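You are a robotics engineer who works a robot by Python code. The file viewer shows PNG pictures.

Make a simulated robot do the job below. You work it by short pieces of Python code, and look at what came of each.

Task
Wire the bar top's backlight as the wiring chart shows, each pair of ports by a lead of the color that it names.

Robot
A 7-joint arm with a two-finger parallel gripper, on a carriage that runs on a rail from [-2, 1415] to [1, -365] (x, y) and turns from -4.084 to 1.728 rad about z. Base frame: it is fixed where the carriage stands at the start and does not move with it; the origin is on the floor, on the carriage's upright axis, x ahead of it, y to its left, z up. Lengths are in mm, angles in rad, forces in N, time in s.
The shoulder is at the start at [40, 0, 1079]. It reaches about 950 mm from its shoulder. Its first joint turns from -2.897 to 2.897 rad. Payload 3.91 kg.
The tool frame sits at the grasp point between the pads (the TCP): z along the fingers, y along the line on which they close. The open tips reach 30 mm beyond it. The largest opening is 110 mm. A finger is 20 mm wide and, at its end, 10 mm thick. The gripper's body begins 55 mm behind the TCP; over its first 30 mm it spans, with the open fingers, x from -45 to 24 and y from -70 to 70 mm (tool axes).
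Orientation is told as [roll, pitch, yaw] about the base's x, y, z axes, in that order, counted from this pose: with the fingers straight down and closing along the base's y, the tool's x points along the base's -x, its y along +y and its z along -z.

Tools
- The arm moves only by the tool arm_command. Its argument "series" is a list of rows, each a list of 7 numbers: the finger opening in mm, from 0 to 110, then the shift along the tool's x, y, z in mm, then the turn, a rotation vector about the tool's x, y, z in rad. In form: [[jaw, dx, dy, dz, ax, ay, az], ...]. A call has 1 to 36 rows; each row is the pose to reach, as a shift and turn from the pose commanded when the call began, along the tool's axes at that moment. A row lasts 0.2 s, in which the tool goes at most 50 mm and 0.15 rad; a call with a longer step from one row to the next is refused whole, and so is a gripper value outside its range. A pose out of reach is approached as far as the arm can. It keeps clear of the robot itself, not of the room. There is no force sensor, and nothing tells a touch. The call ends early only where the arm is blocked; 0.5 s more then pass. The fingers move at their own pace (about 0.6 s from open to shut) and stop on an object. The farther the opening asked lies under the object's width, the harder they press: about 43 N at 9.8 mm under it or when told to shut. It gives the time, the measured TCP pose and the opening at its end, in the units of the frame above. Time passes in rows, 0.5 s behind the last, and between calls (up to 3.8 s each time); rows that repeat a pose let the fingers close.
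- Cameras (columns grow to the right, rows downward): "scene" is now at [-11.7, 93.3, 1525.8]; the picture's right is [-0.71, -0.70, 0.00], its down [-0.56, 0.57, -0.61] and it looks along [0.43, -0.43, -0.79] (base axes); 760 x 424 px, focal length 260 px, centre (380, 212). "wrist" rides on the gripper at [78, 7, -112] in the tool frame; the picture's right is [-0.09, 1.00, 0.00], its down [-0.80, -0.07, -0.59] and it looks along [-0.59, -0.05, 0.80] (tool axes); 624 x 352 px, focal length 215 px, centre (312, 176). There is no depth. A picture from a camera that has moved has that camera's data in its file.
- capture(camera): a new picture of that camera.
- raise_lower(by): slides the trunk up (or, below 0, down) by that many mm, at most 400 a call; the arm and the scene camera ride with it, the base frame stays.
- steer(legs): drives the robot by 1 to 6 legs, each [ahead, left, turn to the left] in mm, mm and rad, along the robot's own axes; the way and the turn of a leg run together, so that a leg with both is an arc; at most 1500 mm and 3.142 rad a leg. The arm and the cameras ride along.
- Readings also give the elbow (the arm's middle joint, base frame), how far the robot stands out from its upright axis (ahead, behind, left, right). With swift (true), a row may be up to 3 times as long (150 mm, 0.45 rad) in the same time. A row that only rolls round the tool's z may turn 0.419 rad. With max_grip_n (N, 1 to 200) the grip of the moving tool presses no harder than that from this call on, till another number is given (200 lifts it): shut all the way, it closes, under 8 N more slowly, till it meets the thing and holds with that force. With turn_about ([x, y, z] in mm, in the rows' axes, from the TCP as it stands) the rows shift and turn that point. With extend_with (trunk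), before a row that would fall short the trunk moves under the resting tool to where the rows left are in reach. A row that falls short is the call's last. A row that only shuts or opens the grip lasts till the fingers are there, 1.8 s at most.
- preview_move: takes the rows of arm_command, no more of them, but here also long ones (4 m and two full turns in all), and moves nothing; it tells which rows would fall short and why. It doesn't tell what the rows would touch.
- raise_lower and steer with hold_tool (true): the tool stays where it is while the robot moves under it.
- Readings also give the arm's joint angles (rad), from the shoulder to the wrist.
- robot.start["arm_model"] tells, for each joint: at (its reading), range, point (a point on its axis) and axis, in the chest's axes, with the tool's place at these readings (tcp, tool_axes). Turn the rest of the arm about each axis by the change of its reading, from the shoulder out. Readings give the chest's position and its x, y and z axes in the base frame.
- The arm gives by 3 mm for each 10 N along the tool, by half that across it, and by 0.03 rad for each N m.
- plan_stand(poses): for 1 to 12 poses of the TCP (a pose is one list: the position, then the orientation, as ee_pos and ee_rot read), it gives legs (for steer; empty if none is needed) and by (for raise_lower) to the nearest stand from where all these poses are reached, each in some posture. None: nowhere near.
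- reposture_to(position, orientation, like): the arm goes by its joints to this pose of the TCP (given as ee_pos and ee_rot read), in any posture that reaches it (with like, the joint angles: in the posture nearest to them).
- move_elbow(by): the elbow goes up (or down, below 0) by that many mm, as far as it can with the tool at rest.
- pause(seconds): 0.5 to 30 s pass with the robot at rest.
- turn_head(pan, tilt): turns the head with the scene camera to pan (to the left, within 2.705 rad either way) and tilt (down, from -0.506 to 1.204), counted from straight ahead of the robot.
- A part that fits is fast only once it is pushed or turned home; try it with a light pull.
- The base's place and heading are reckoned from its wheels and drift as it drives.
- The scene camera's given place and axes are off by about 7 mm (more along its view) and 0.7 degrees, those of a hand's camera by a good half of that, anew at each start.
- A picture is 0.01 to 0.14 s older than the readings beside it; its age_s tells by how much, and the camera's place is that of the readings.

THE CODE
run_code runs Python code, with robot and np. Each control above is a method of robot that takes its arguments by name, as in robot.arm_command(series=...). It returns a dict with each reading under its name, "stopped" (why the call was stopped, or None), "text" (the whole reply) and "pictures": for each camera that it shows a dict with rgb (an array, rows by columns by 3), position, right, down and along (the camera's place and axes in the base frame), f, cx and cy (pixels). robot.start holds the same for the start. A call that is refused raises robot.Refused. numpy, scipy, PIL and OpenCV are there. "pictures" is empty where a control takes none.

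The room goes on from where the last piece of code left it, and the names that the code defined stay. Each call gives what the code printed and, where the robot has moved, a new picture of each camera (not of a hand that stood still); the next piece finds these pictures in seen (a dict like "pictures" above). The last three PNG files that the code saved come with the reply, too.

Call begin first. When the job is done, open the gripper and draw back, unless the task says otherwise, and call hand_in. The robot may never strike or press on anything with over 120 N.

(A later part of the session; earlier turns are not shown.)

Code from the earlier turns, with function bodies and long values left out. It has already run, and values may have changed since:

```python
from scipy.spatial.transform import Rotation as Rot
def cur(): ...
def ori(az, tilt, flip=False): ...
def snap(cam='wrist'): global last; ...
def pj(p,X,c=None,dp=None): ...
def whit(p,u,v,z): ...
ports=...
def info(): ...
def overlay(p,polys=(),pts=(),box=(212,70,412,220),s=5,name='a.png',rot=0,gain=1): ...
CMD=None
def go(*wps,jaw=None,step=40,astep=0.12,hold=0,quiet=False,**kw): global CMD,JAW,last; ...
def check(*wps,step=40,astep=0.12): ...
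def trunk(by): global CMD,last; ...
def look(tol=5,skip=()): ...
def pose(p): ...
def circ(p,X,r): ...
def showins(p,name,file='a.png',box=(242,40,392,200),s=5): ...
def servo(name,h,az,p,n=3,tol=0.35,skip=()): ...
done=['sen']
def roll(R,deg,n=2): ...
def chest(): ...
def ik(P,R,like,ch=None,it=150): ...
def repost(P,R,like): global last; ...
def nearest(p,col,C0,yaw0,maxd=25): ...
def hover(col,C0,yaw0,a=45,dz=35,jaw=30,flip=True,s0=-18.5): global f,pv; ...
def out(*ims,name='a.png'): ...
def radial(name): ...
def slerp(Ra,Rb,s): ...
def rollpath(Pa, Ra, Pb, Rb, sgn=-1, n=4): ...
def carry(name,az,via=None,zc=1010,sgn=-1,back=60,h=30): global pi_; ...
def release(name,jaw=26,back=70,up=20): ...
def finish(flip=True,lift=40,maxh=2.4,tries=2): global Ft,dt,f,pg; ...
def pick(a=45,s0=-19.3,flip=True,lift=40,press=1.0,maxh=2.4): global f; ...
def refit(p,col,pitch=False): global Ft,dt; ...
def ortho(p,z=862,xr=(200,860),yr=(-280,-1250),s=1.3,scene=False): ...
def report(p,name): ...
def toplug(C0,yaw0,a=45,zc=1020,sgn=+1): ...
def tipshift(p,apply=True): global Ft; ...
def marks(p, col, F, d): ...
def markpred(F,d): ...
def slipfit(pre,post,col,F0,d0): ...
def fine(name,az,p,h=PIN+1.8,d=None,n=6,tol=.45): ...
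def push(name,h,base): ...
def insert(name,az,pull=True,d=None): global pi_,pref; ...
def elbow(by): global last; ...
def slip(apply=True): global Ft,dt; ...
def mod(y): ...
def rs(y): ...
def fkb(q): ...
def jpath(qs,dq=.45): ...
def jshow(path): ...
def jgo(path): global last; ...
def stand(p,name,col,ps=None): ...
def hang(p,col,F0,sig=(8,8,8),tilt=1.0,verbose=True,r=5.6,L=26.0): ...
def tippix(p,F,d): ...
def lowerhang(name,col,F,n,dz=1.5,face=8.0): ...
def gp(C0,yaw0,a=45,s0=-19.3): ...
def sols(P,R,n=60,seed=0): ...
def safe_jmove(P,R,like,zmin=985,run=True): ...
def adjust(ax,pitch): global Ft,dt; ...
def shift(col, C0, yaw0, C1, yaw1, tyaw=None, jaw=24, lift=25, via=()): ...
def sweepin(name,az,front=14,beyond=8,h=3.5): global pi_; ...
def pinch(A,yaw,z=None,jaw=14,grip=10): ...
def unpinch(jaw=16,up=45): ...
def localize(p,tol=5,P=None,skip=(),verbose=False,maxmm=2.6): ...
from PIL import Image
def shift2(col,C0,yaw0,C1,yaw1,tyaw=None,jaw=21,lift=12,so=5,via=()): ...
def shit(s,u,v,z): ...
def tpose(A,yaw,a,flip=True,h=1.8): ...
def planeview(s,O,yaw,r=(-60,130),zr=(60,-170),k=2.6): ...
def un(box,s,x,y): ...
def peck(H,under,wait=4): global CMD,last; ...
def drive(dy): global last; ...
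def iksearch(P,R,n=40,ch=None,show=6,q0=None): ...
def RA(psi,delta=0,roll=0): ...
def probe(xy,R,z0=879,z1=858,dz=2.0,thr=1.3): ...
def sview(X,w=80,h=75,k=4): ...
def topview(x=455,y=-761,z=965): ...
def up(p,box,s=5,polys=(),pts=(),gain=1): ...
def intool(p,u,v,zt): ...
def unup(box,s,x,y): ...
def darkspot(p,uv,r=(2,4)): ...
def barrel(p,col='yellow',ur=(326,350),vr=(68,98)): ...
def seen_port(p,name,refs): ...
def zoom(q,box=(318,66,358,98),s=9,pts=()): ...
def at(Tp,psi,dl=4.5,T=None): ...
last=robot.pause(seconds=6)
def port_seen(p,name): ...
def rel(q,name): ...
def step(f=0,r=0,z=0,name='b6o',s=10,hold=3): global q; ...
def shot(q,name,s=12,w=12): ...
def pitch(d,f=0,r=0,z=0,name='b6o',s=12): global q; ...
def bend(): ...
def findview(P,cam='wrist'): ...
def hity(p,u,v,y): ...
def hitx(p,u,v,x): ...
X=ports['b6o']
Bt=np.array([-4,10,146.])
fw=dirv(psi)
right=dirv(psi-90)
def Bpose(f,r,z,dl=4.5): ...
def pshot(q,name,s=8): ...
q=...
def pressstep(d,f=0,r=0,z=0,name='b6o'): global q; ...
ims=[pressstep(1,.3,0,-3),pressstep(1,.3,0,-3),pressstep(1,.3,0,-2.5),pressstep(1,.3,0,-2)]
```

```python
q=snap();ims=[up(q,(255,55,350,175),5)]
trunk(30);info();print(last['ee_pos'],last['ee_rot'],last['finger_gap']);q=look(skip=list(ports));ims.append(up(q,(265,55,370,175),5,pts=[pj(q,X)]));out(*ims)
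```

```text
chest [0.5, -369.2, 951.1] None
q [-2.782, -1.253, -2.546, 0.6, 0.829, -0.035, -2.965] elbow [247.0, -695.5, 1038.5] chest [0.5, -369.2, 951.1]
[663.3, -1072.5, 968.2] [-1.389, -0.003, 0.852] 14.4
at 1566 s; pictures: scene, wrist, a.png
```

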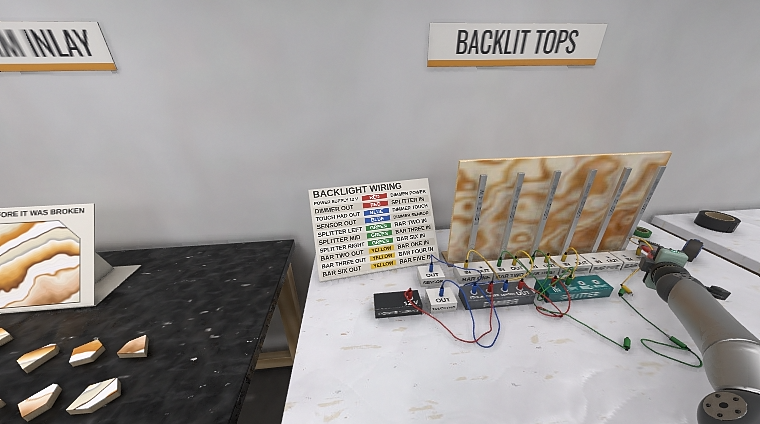

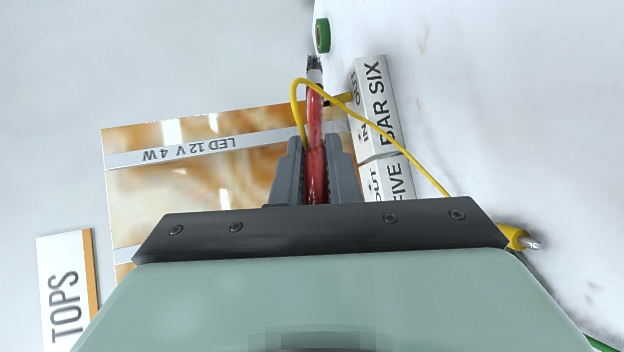

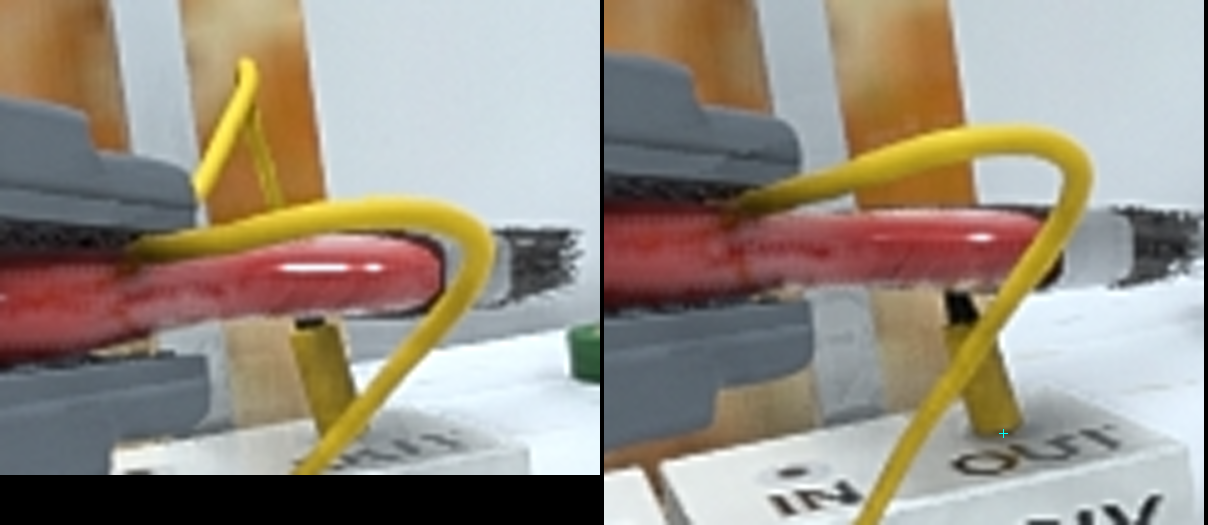

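```python
trunk(14)
wps=[(CMD[0]-fw*20,CMD[1]),(CMD[0]-fw*42+right*6,CMD[1])];check(*wps,step=4)
go(*wps,step=4,astep=.012,hold=2);q=look(skip=list(ports));out(up(q,(265,55,380,175),6,pts=[pj(q,X)]),sview(X+[-30,25,30],36,22,9))
```

```text
chest [0.1, -369.5, 960.8] None
every row is in reach
pos [627.1, -1048.5, 980.4] err [-0.2  0.5  1.2] [-0.     0.006 -0.001] gap 14.4 q [-2.56 -1.17 -2.25  0.99  0.43 -0.22 -2.78]
at 1570 s; pictures: scene, wrist, a.png
```

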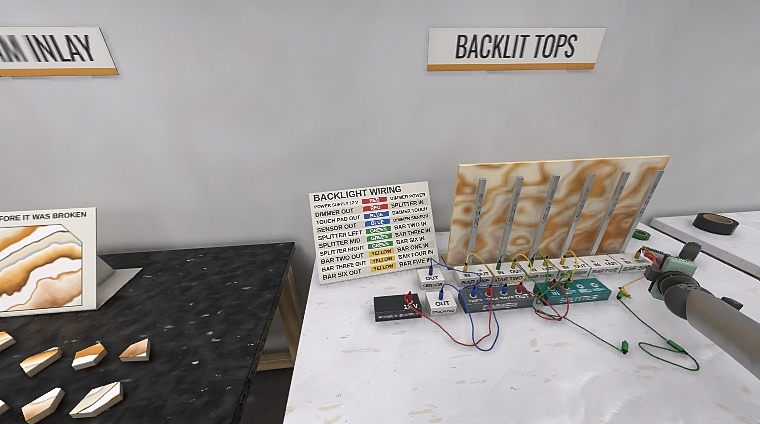

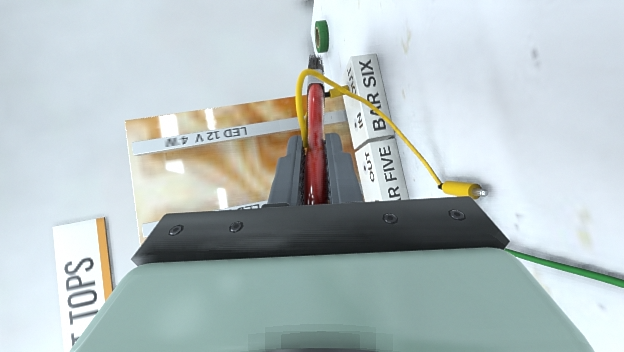

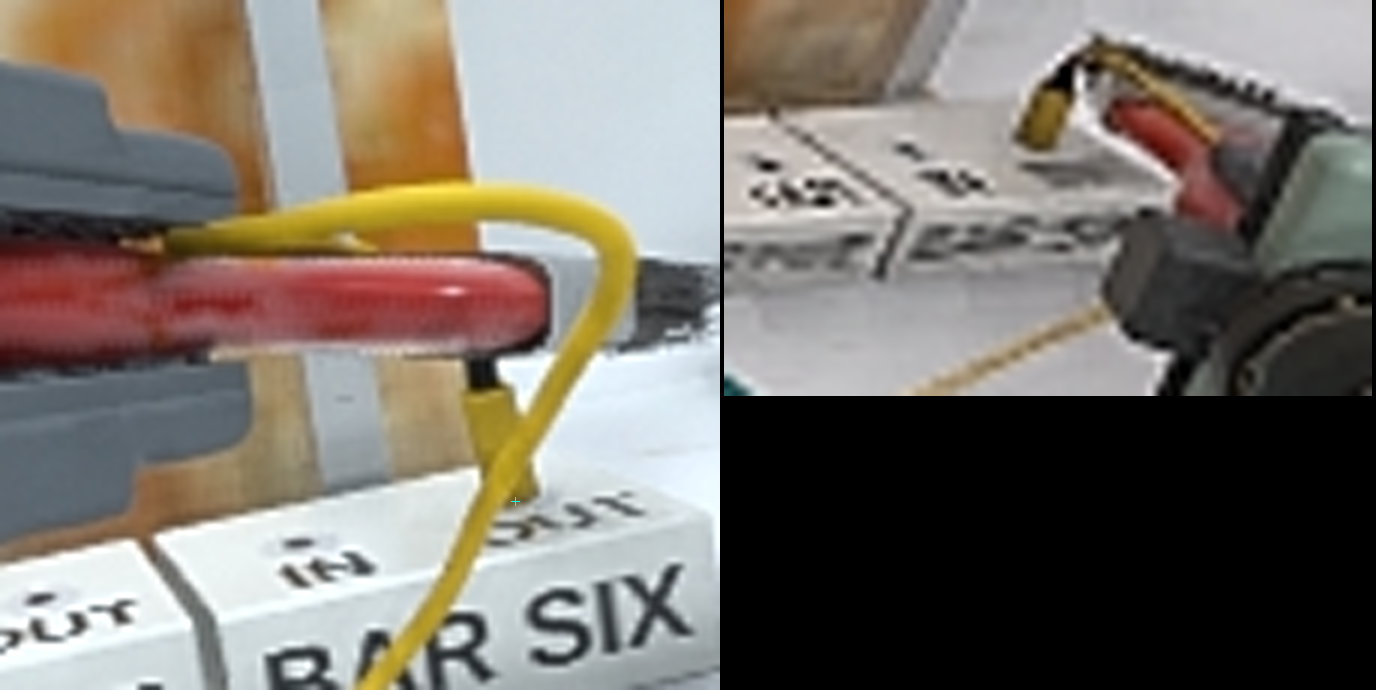

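```python
Rr=RA(-41,3);T=np.r_[(X-fw*178+right*32)[:2],950]
wps=[(np.r_[T[:2],972],RA(-41,8)),(T,Rr)];check(*wps,step=4);go(*wps,step=4,astep=.012,hold=2)
q=snap();ims=[up(q,(285,50,365,210),4)]
go(CMD,jaw=18.5,hold=3);q=snap();ims.append(up(q,(285,50,365,210),4));out(*ims)
```

```text
every row is in reach
pos [617.8, -1071.0, 951.6] err [0.4 1.7 1.6] [-0.005 -0.001 -0.003] gap 14.4 q [-2.49 -1.36 -2.04  0.94 -0.16 -0.31 -2.49]
pos [617.9, -1070.9, 951.5] err [0.5 1.8 1.5] [-0.005 -0.001 -0.004] gap 18.2 q [-2.49 -1.35 -2.04  0.94 -0.16 -0.31 -2.49]
at 1575 s; pictures: scene, wrist, a.png
```

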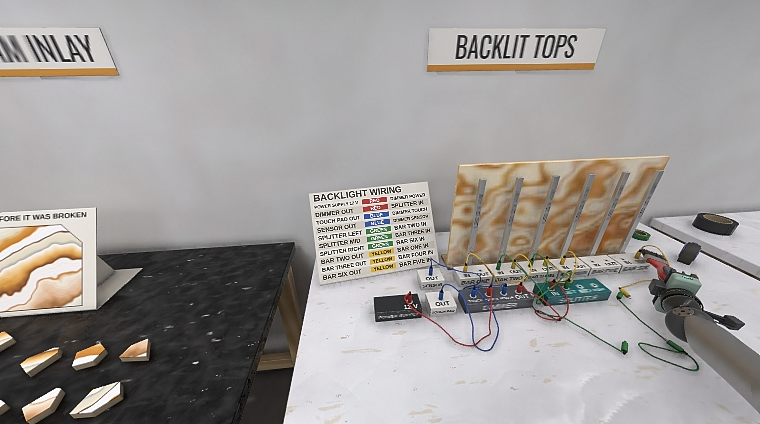

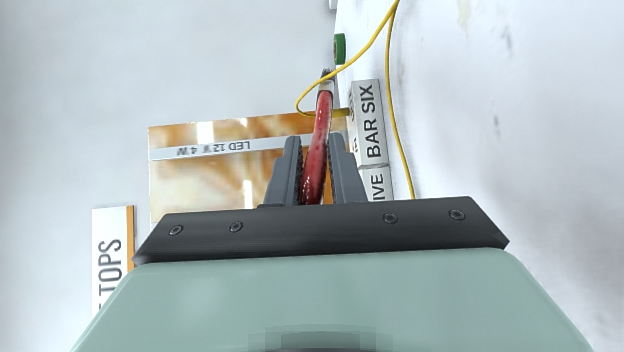

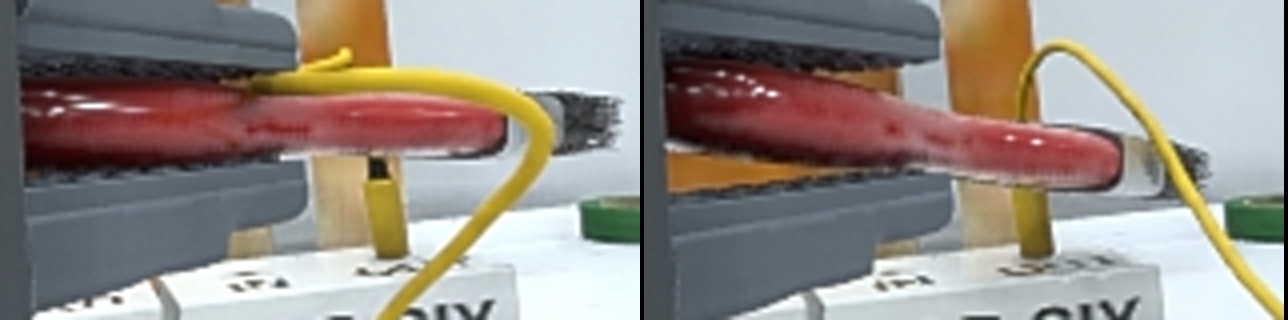

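```python
go(CMD,jaw=0,hold=6,max_grip_n=8);go(CMD,jaw=0,hold=2,max_grip_n=200)
wps=[(CMD[0]-fw*70+[0,0,5],Rr),(CMD[0]-fw*150+[0,0,25],RA(-41,6))];check(*wps,step=8);go(*wps,step=8,astep=.02,hold=2)
q=look(skip=list(ports));out(up(q,(285,20,420,210),4),sview([680,-1100,880],60,40,6))
```

```text
pos [617.9, -1071.0, 952.0] err [0.5 1.7 2. ] [-0.001  0.002 -0.006] gap 14.9 q [-2.49 -1.35 -2.05  0.94 -0.15 -0.31 -2.49]
pos [617.9, -1071.1, 951.4] err [0.5 1.6 1.4] [ 0.002  0.003 -0.003] gap 14.6 q [-2.49 -1.35 -2.05  0.94 -0.14 -0.3  -2.49]
every row is in reach
pos [505.1, -972.9, 975.4] err [0.9 1.4 0.4] [-0.007  0.005 -0.006] gap 14.5 q [-2.14 -1.05 -2.04  1.69 -0.03 -0.6  -2.45]
at 1582 s; pictures: scene, wrist, a.png
```

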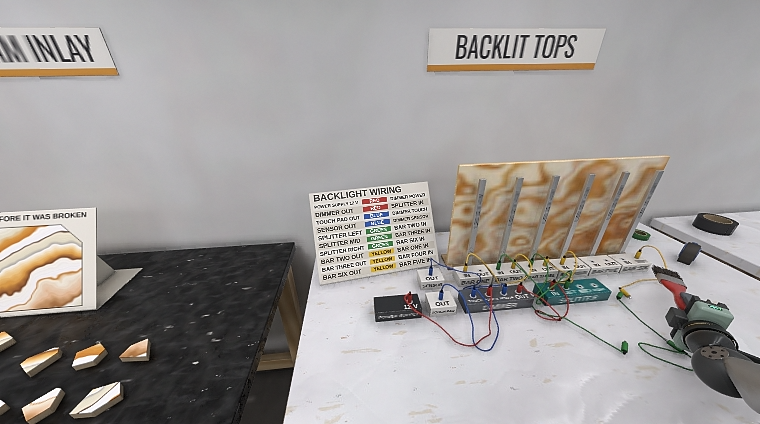

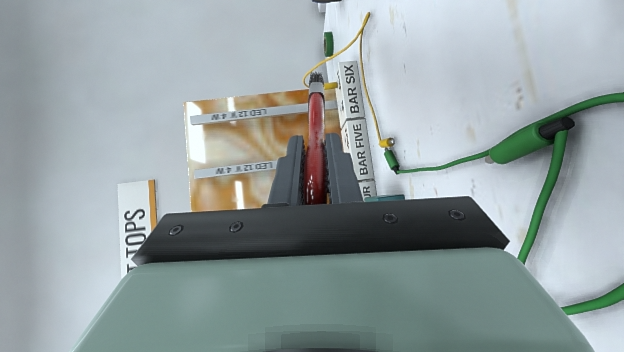

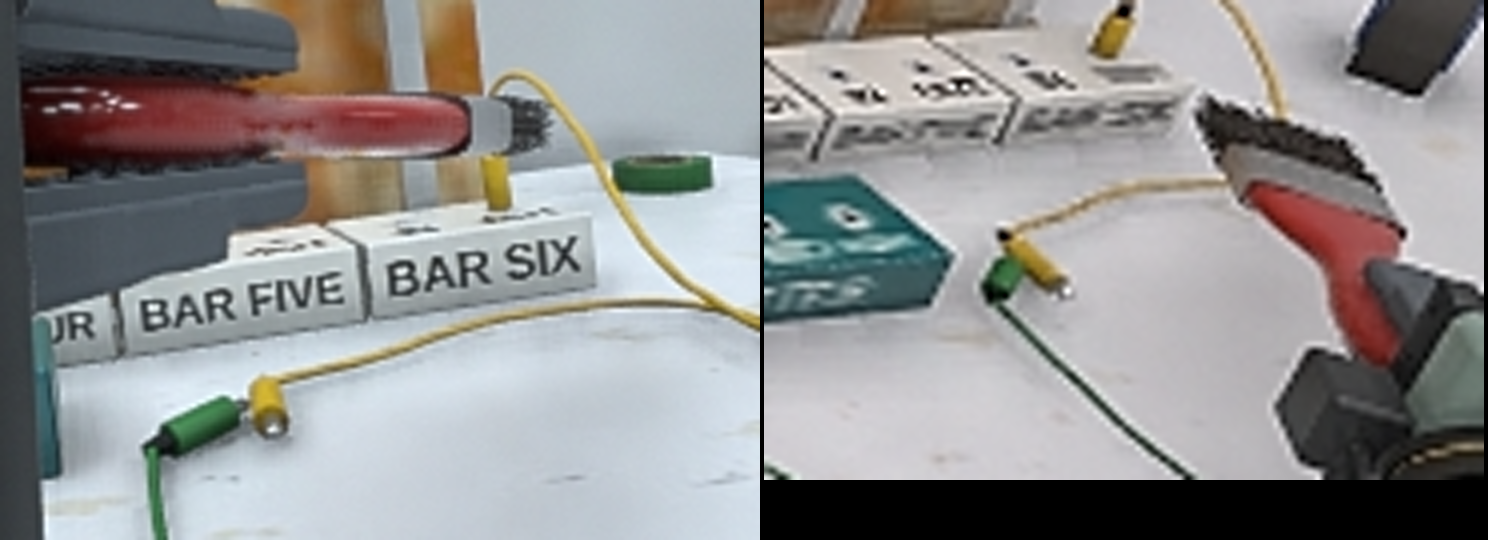

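```python
done.append('b6o');trunk(183);go((np.array([440,-920,1230.]),RA(-35,5)),step=25,hold=1)
qt,e,el,w=ik(np.array([330,-830,1120.]),RA(-8),[1.15,0.8,0.35,2.0,-1.5,-1.1,-1.5]);print(qt.round(2),e)
q0=np.array(last['joint angles'],float)
for t in np.linspace(0,1,9):
    qq=q0+(qt-q0)*t;P,R,J=fkb(qq);print(round(t,2),qq.round(2),'tcp',P.round(0),'tip',(P+R[:,2]*190).round(0),'elbow',J[3].round(0))
```

```text
chest [0.3, -369.8, 1145.4] None
pos [441.0, -922.3, 1230.7] err [ 1.  -2.3  0.7] [ 0.003 -0.003  0.004] gap 14.5 q [-1.84 -0.9  -1.83  1.92 -0.11 -0.47 -2.33]
[ 1.13  0.67  0.52  2.15 -1.34 -1.16 -1.28] 1.0845964142784046e-13
0.0 [-1.84 -0.9  -1.83  1.92 -0.11 -0.47 -2.33] tcp [ 441. -922. 1231.] tip [  597. -1030.  1215.] elbow [ -46. -690. 1374.]
0.12 [-1.47 -0.7  -1.54  1.94 -0.27 -0.56 -2.2 ] tcp [ 345. -918. 1418.] tip [  483. -1040.  1462.] elbow [-107. -599. 1436.]
0.25 [-1.1  -0.51 -1.25  1.97 -0.42 -0.64 -2.07] tcp [ 309. -852. 1531.] tip [ 441. -962. 1612.] elbow [-109. -502. 1483.]
0.38 [-0.73 -0.31 -0.95  2.   -0.57 -0.73 -1.94] tcp [ 341. -791. 1554.] tip [ 486. -881. 1637.] elbow [ -61. -432. 1514.]
0.5 [-0.36 -0.12 -0.66  2.03 -0.73 -0.82 -1.81] tcp [ 398. -776. 1492.] tip [ 562. -854. 1547.] elbow [  12. -412. 1526.]
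0.62 [ 0.01  0.08 -0.36  2.06 -0.88 -0.9  -1.68] tcp [ 429. -800. 1375.] tip [ 605. -869. 1389.] elbow [  75. -445. 1521.]
0.75 [ 0.38  0.28 -0.07  2.09 -1.04 -0.99 -1.55] tcp [ 417. -828. 1248.] tip [ 597. -883. 1227.] elbow [ 101. -516. 1501.]
0.88 [ 0.76  0.47  0.22  2.12 -1.19 -1.08 -1.41] tcp [ 378. -835. 1154.] tip [ 562. -873. 1126.] elbow [  73. -596. 1467.]
1.0 [ 1.13  0.67  0.52  2.15 -1.34 -1.16 -1.28] tcp [ 330. -830. 1120.] tip [ 518. -856. 1120.] elbow [  -4. -654. 1423.]
at 1586 s; pictures: scene, wrist
```

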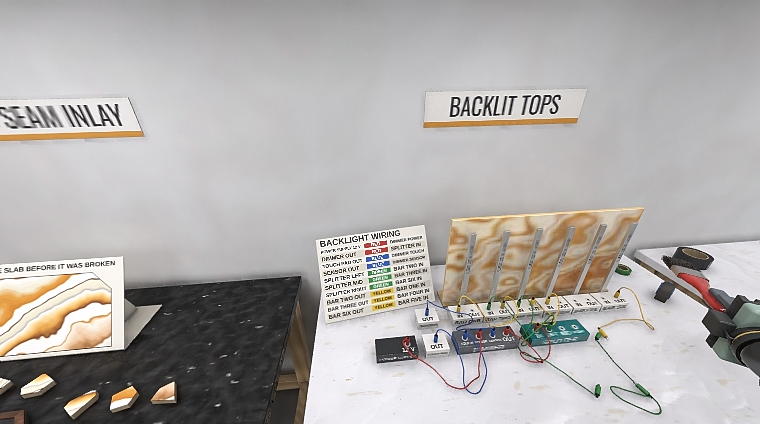

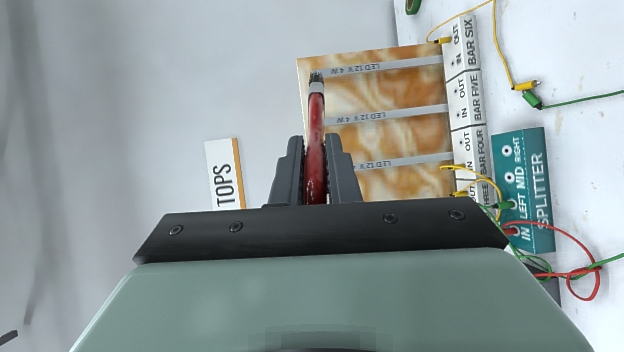

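```python
r=robot.turn_head(pan=0.0,tilt=0.9)
jgo(jpath([qt],.22));q=snap();print(last['finger_gap'],last['ee_pos']);out(up(q,(285,50,365,210),4))
```

```text
q [1.093, 0.656, 0.475, 2.149, -1.333, -1.187, -1.274] elbow [2.0, -650.2, 1424.9] chest [0.3, -369.9, 1145.7]
14.5 [330.5, -830.5, 1118.4]
at 1603 s; pictures: scene, wrist, a.png
```

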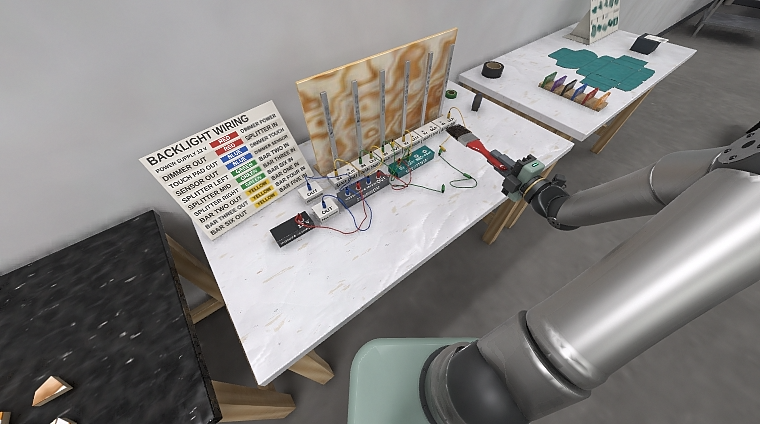

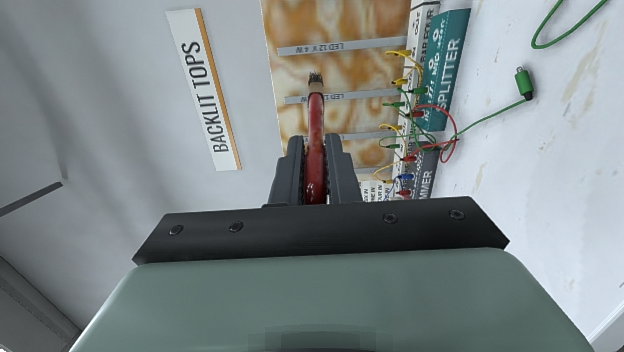

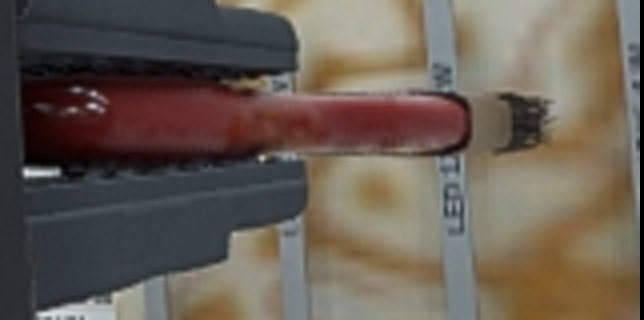

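```python
RAc=RA(-3);Tg=np.array([312.5,-745,867.5])-RAc[:,2]*30
wps=[(Tg+[0,-10,110],RAc),(Tg+[0,0,12],RAc)];check(*wps);go(*wps,step=20,hold=2)
o=CMD[0]-cur()[0];go((Tg+o,RAc),step=4,hold=2);p1=snap()
go(CMD,jaw=20,hold=2);p2=snap();go(CMD,jaw=50,hold=2,quiet=True);p3=snap()
Image.fromarray(np.vstack([up(q,(280,40,340,215),4,gain=1.2) for q in (p1,p2,p3)])).save('a.png')
```

```text
every row is in reach
pos [280.4, -743.4, 878.9] err [-2.1  0.  -0.6] [-0.002  0.002 -0.002] gap 14.5 q [ 1.1   1.26  0.29  2.1  -1.55 -1.3  -1.78]
pos [283.4, -744.0, 869.4] err [-1.3 -0.5  1.3] [-0.006 -0.007  0.002] gap 14.5 q [ 1.09  1.29  0.29  2.08 -1.55 -1.3  -1.79]
pos [283.2, -744.0, 869.1] err [-1.5 -0.5  1. ] [-0.003 -0.    -0.   ] gap 19.9 q [ 1.09  1.29  0.28  2.08 -1.55 -1.3  -1.79]
at 1610 s; pictures: scene, wrist, a.png
```

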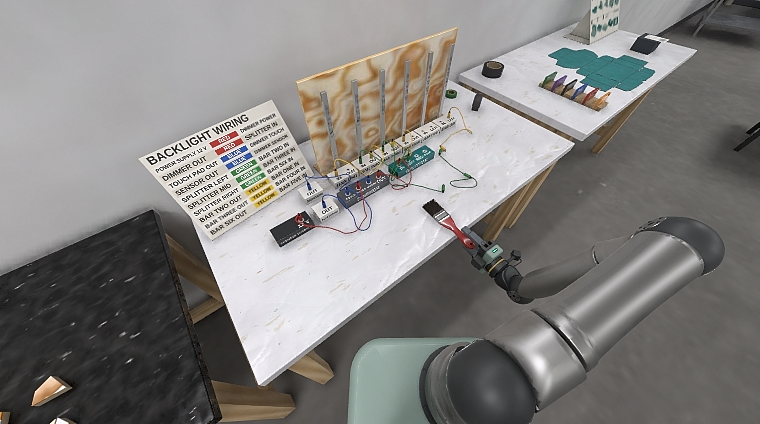

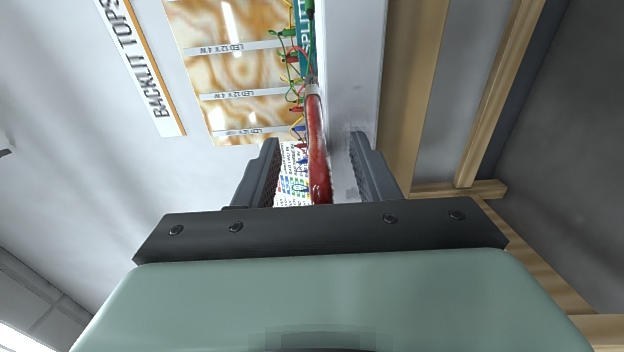

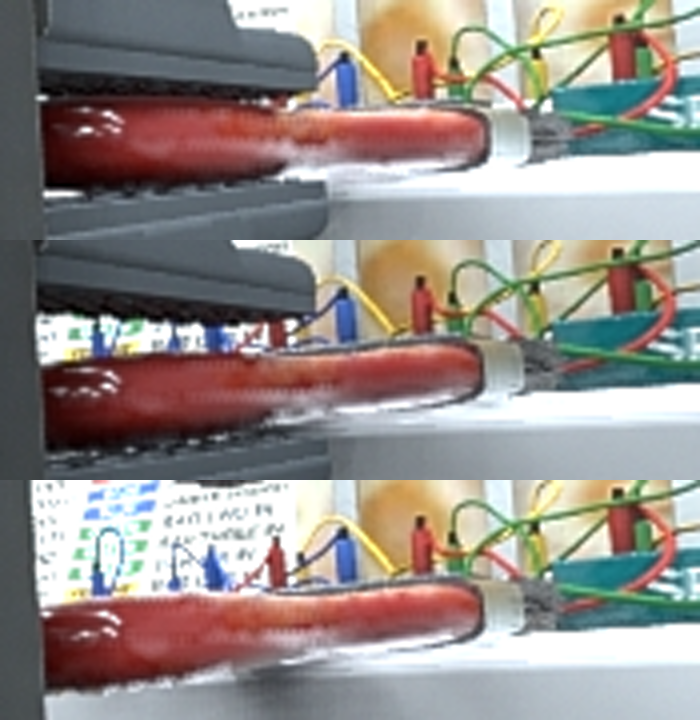

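```python
go((CMD[0]-RAc[:,2]*90,RAc),step=15,quiet=True);go((CMD[0]+[0,-40,90],RAc),(CMD[0]+[20,-70,170],RAc),step=25,quiet=True)
safe_jmove(np.array([440,-900,1020.]),ori(-30,10),[0.3,0.75,0,1.4,0,0.8,-0.4],zmin=1000)
go(([455,-915,1000.],ori(-30,12)),jaw=100,hold=2);p=look(skip=done);out(ortho(p,862,(330,720),(-780,-1120),2.4))
```

```text
to [ 0.29  0.78  0.05  1.36  0.04  0.83 -0.41] ik err 0.0 hand box [  226. -1011.   999.] [ 440. -829. 1033.]
q [0.307, 0.784, 0.073, 1.367, 0.019, 0.829, -0.401] elbow [205.9, -633.4, 1387.3] chest [0.3, -369.1, 1145.6]
pos [455.3, -911.6, 1000.8] err [0.3 3.4 0.8] [ 0.001 -0.001  0.002] gap 99.7 q [ 0.31  0.85  0.08  1.31  0.03  0.79 -0.41]
at 1620 s; pictures: scene, wrist, a.png
```

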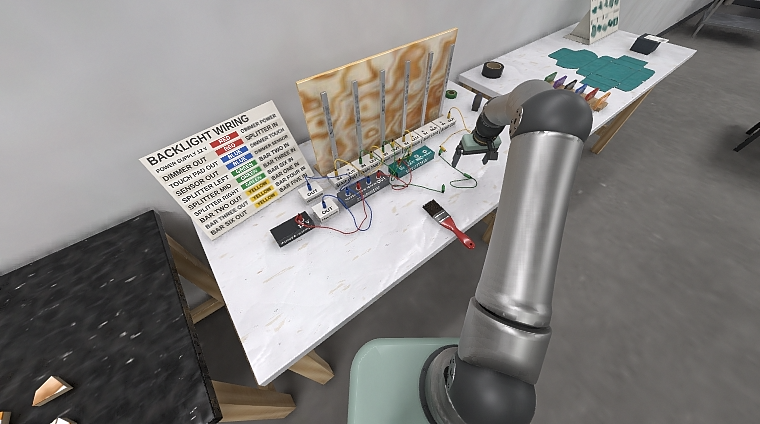

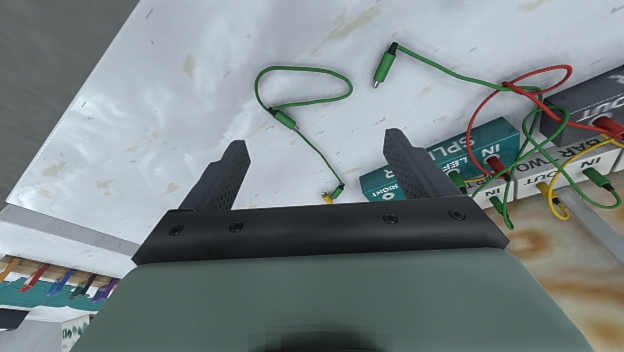

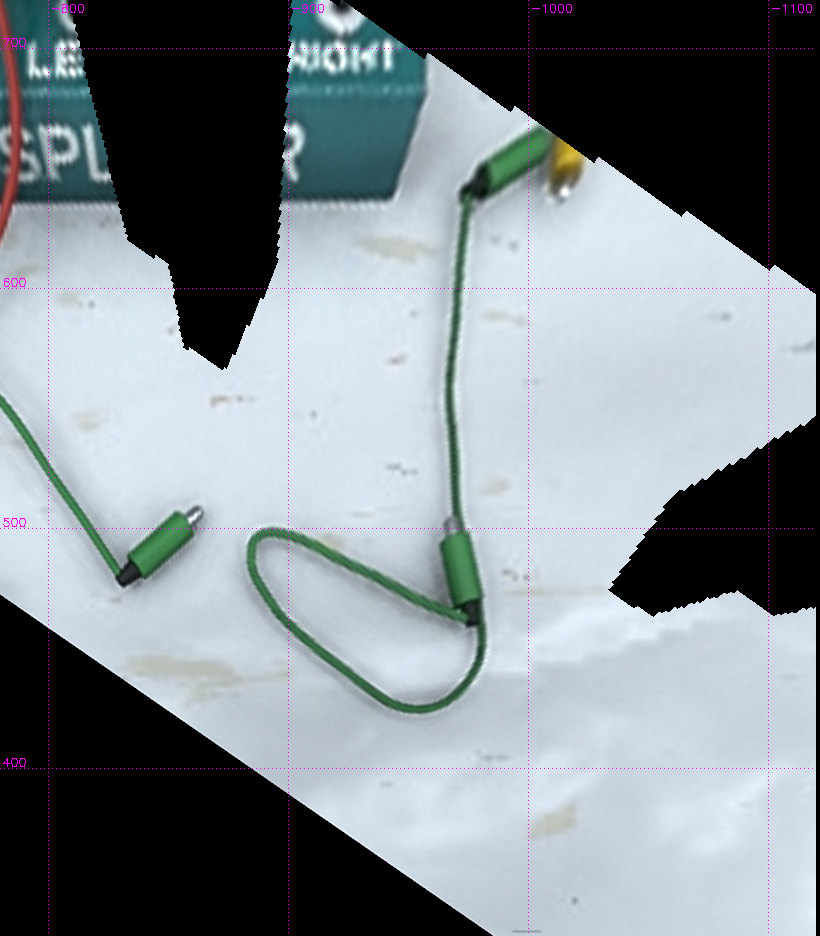

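```python
go(([436,-930,960.],ori(52,0)),jaw=20,step=25,quiet=True)
pinch(np.array([436,-930.]),52,jaw=18,grip=15);R=ori(0,0);R5=CMD[1]
wps=[([445,-935,960.],R5),([460,-940,1050.],ori(35,0)),([460,-930,1130.],ori(15,0)),([420,-900,1200.],R),([405,-835,1200.],R)];check(*wps)
go(*wps,step=14,hold=3);last=robot.pause(seconds=8)
p=snap();out(overlay(p,[],[],(262,30,392,180),4,None,180),sview([405,-830,1000]))
```

```text
pinch gap 2.7
every row is in reach
pos [406.6, -835.4, 1198.0] err [ 1.6 -0.4 -2. ] [-0.003  0.003  0.003] gap 2.7 q [ 0.35  0.53  0.21  1.3  -0.11  1.32 -0.8 ]
at 1642 s; pictures: scene, wrist, a.png
```

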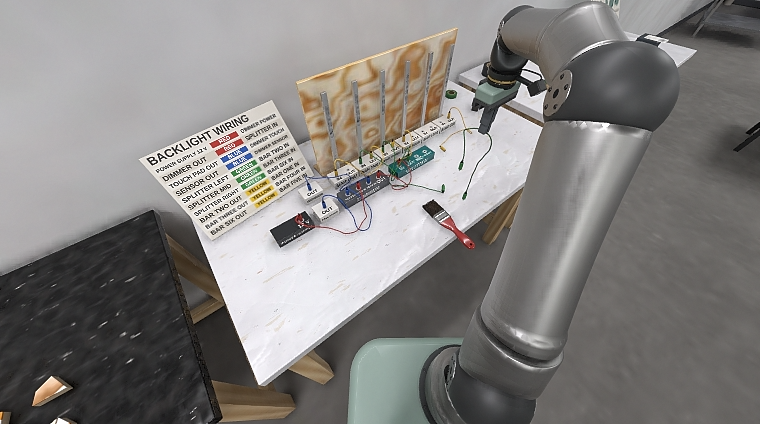

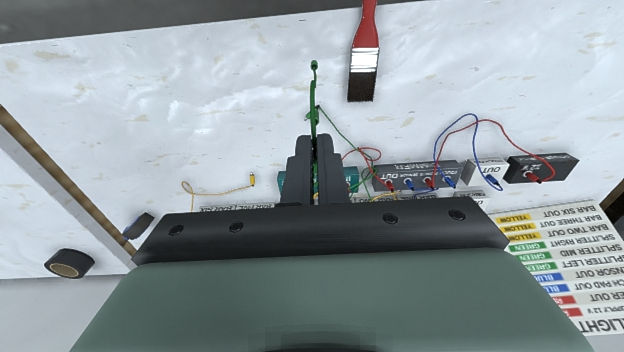

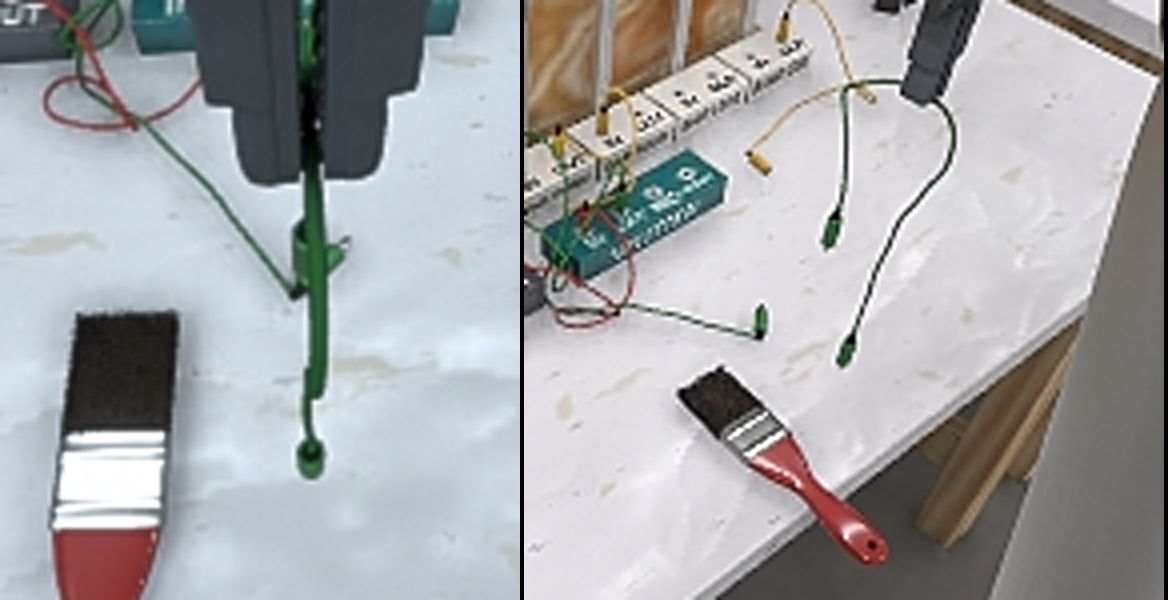

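```python
bx=(262,30,392,180);E=whit(p,*un(bx,4,128,314),869);Fr=whit(p,*un(bx,4,105,528),876);print(E,Fr,np.degrees(np.arctan2(*(E-Fr)[[1,0]])))
go(([410,-825,1135.],R),step=8,hold=2,quiet=True)
go(([440,-790,1130.],R),([478,E[1],1118.],R),step=6,hold=6,quiet=True)
p=snap();out(overlay(p,[],[],(252,20,382,170),4,None,180),sview([450,-780,960]))
```

```text
[ 473.00864787 -747.58986747  869.        ] [ 378.83068165 -743.77156909  876.        ] -2.3216962322940193
at 1649 s; pictures: scene, wrist, a.png
```

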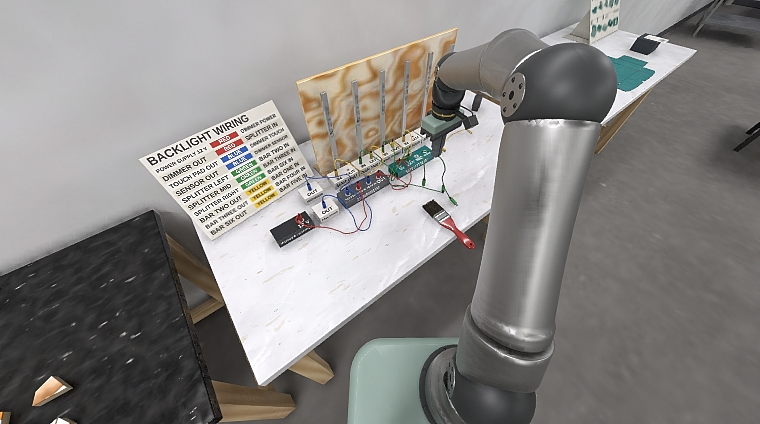

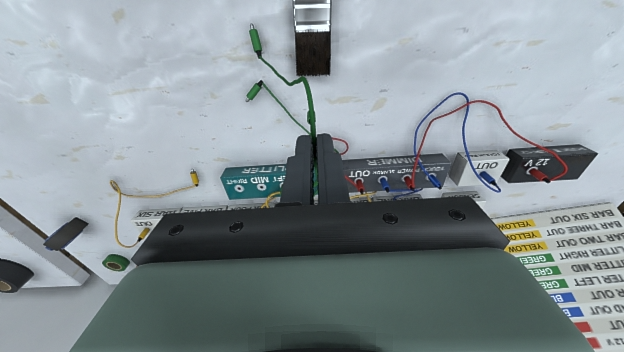

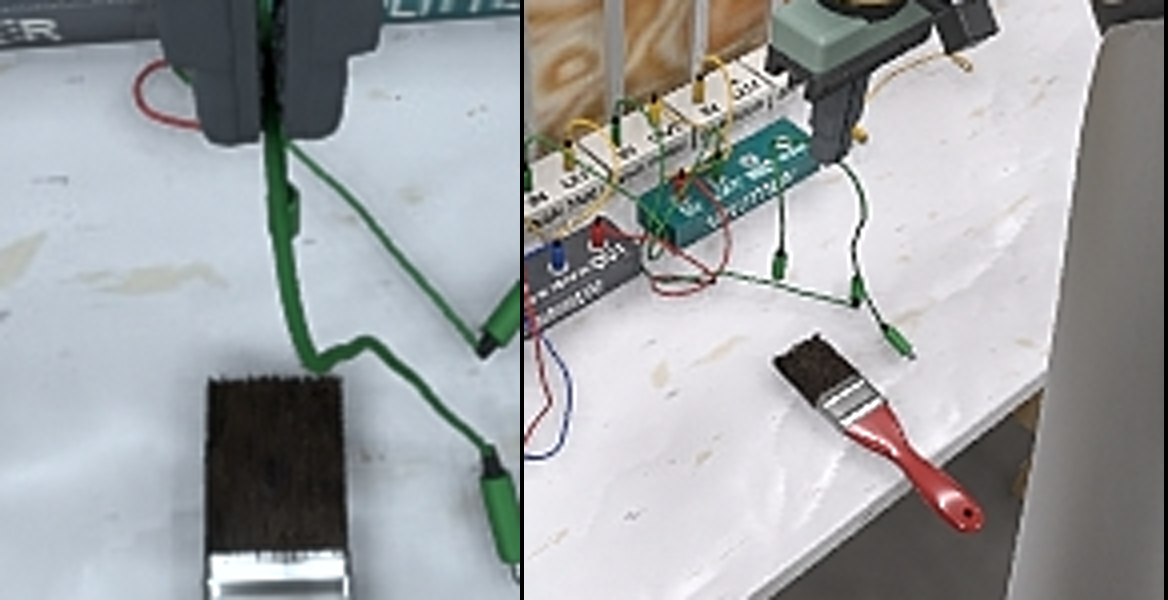

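```python
ya=lambda x:-747.6+(473-x)*.0405
go(*[(np.array([x,ya(x),z+30.]),R) for x,z in [(476,1058),(458,1040),(432,1022),(378,978),(338,928),(322,895)]],step=7,hold=3,quiet=True)
p=snap();ims=[overlay(p,[],[],(232,30,402,210),3,None,180),sview([420,-765,880],50,45,6)];out(*ims)
```

```text
at 1658 s; pictures: scene, wrist, a.png
```

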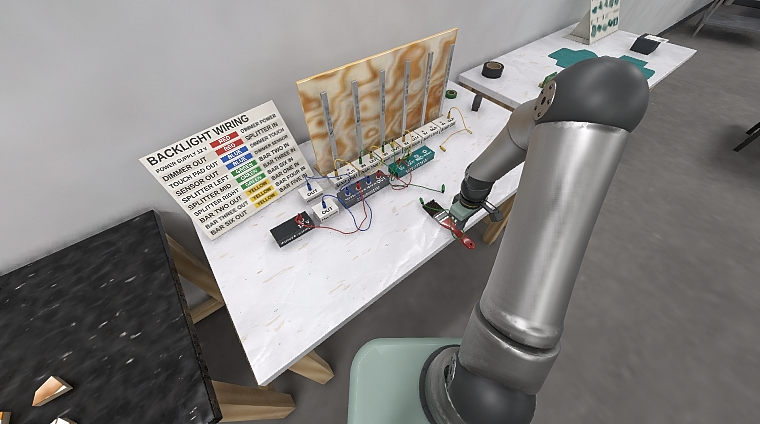

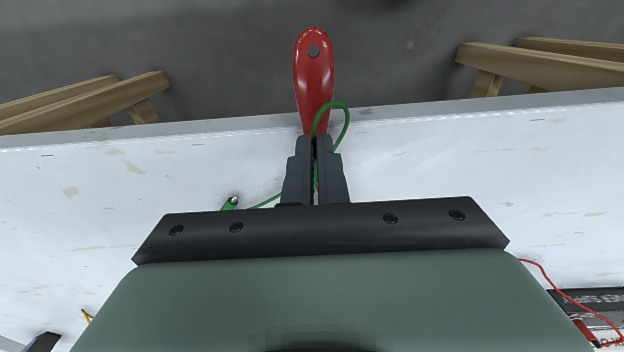

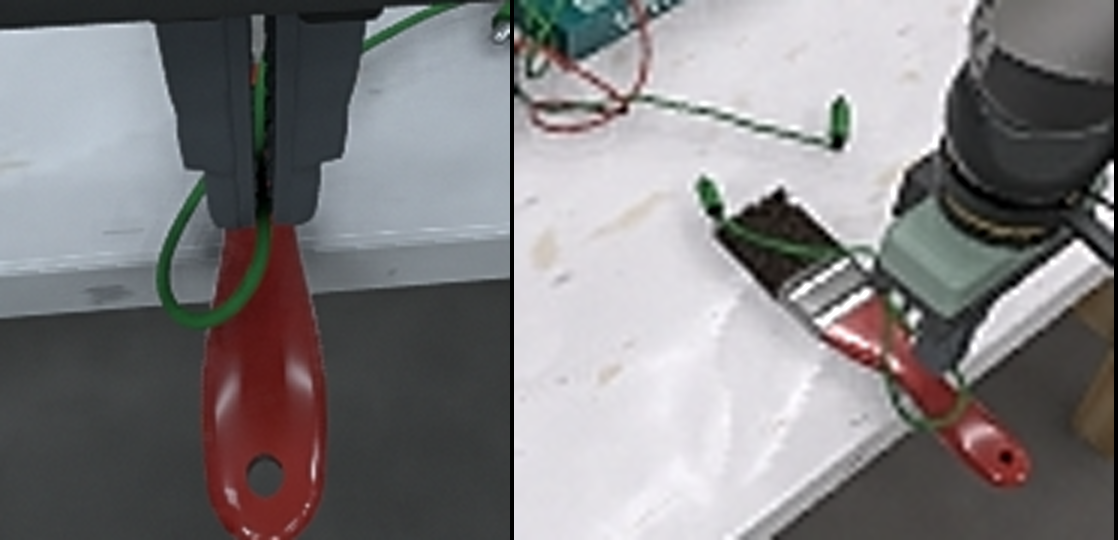

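```python
y0=ya(315)
go(*[(np.array([x,y0+y,z+30.]),R) for x,y,z in [(322,22,897),(326,50,893),(326,50,877)]],step=6,hold=2,quiet=True)
p=snap();ims=[overlay(p,[],[],(232,30,402,210),2.5,None,180)]
go(*[(np.array([x,y0+y,z+30.]),R) for x,y,z in [(326,50,890),(322,16,886),(320,-15,881),(318,-15,878.5),(316,0,878.5)]],step=6,hold=3,quiet=True)
p=snap();ims+=[overlay(p,[],[],(232,30,402,210),2.5,None,180),sview([420,-765,880],50,45,6)];out(*ims)
```

```text
at 1666 s; pictures: scene, wrist, a.png
```

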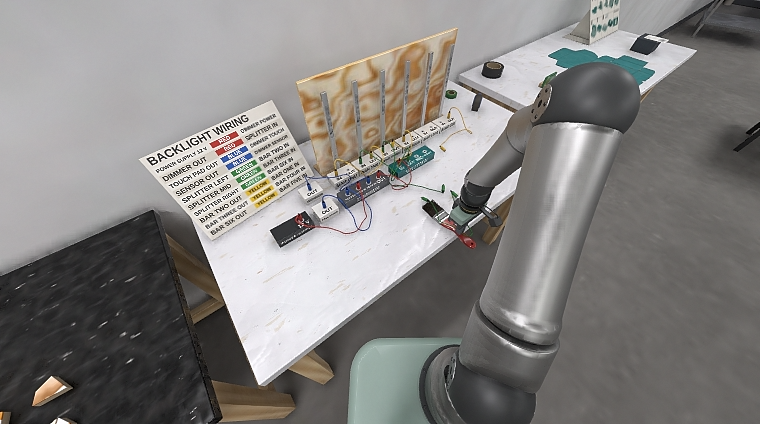

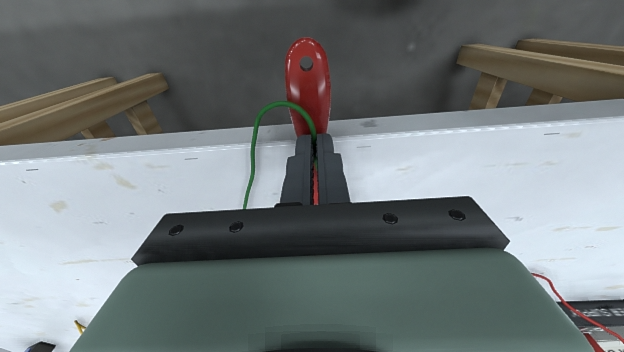

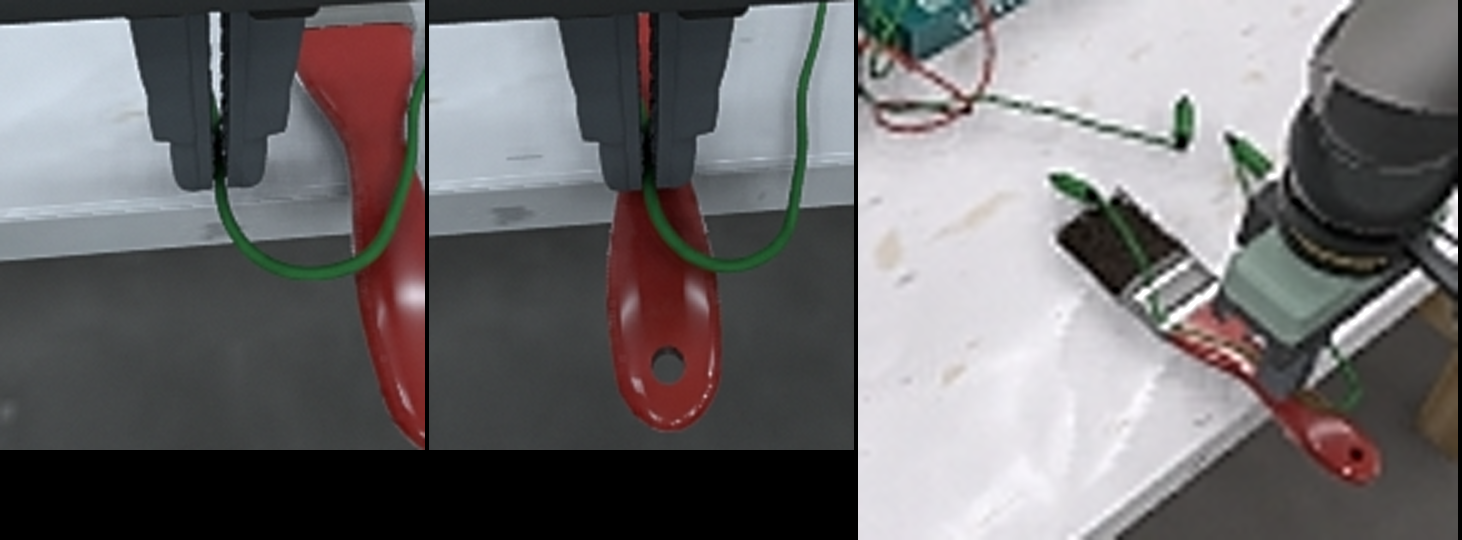

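```python
ims=[]
for x in (308,300,293):
    go((np.array([x,y0,908.5]),R),step=2.5,hold=3,quiet=True);ims.append(sview([440,-750,875],36,32,7))
out(*ims)
```

```text
at 1670 s; pictures: scene, wrist, a.png
```

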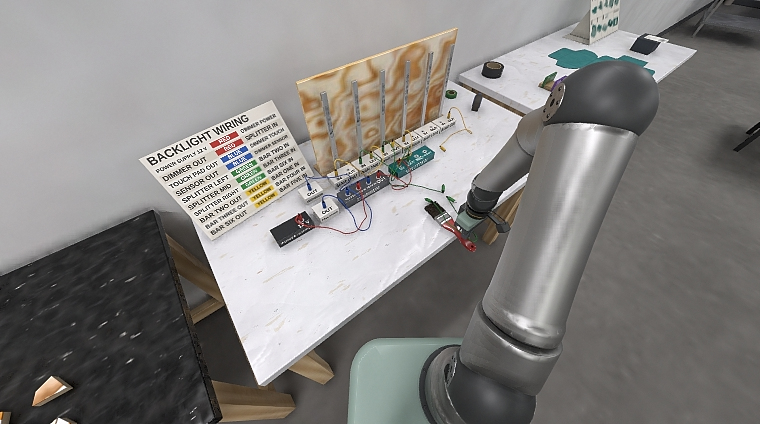

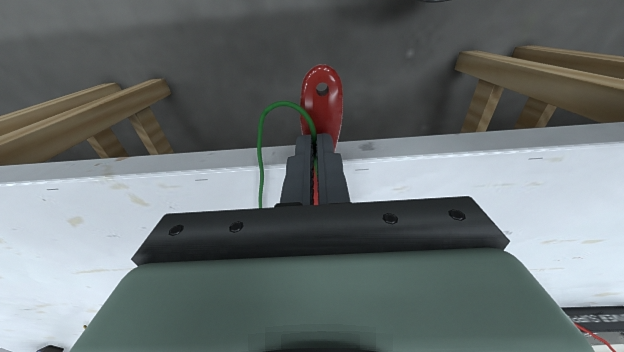

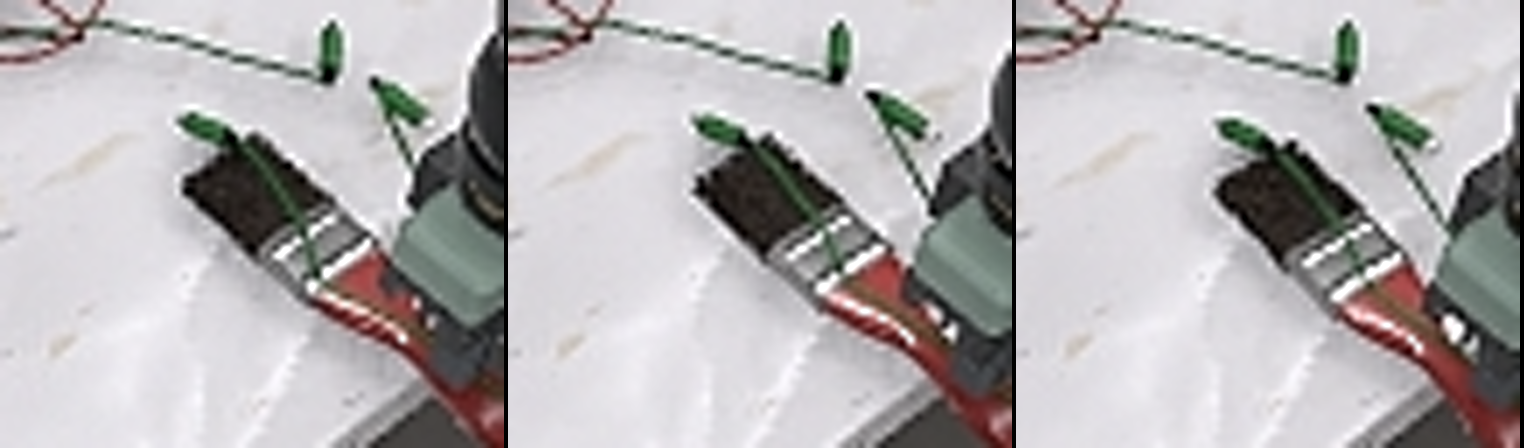

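```python
go((np.array([294,y0+3,906.5]),R),step=2,hold=2,quiet=True)
go(CMD,jaw=12,hold=2,max_grip_n=200,quiet=True);go((CMD[0]+[0,0,40],R),step=10,quiet=True)
pc=topview(500,-755,950);pb=topview(420,-750,1000);pa=topview(330,-750,975)
out(ortho(pa,876,(220,430),(-700,-830),3.2),ortho(pb,876,(340,530),(-700,-850),3.5),ortho(pc,872,(430,520),(-715,-795),7))
```

```text
at 1680 s; pictures: scene, wrist, a.png
```

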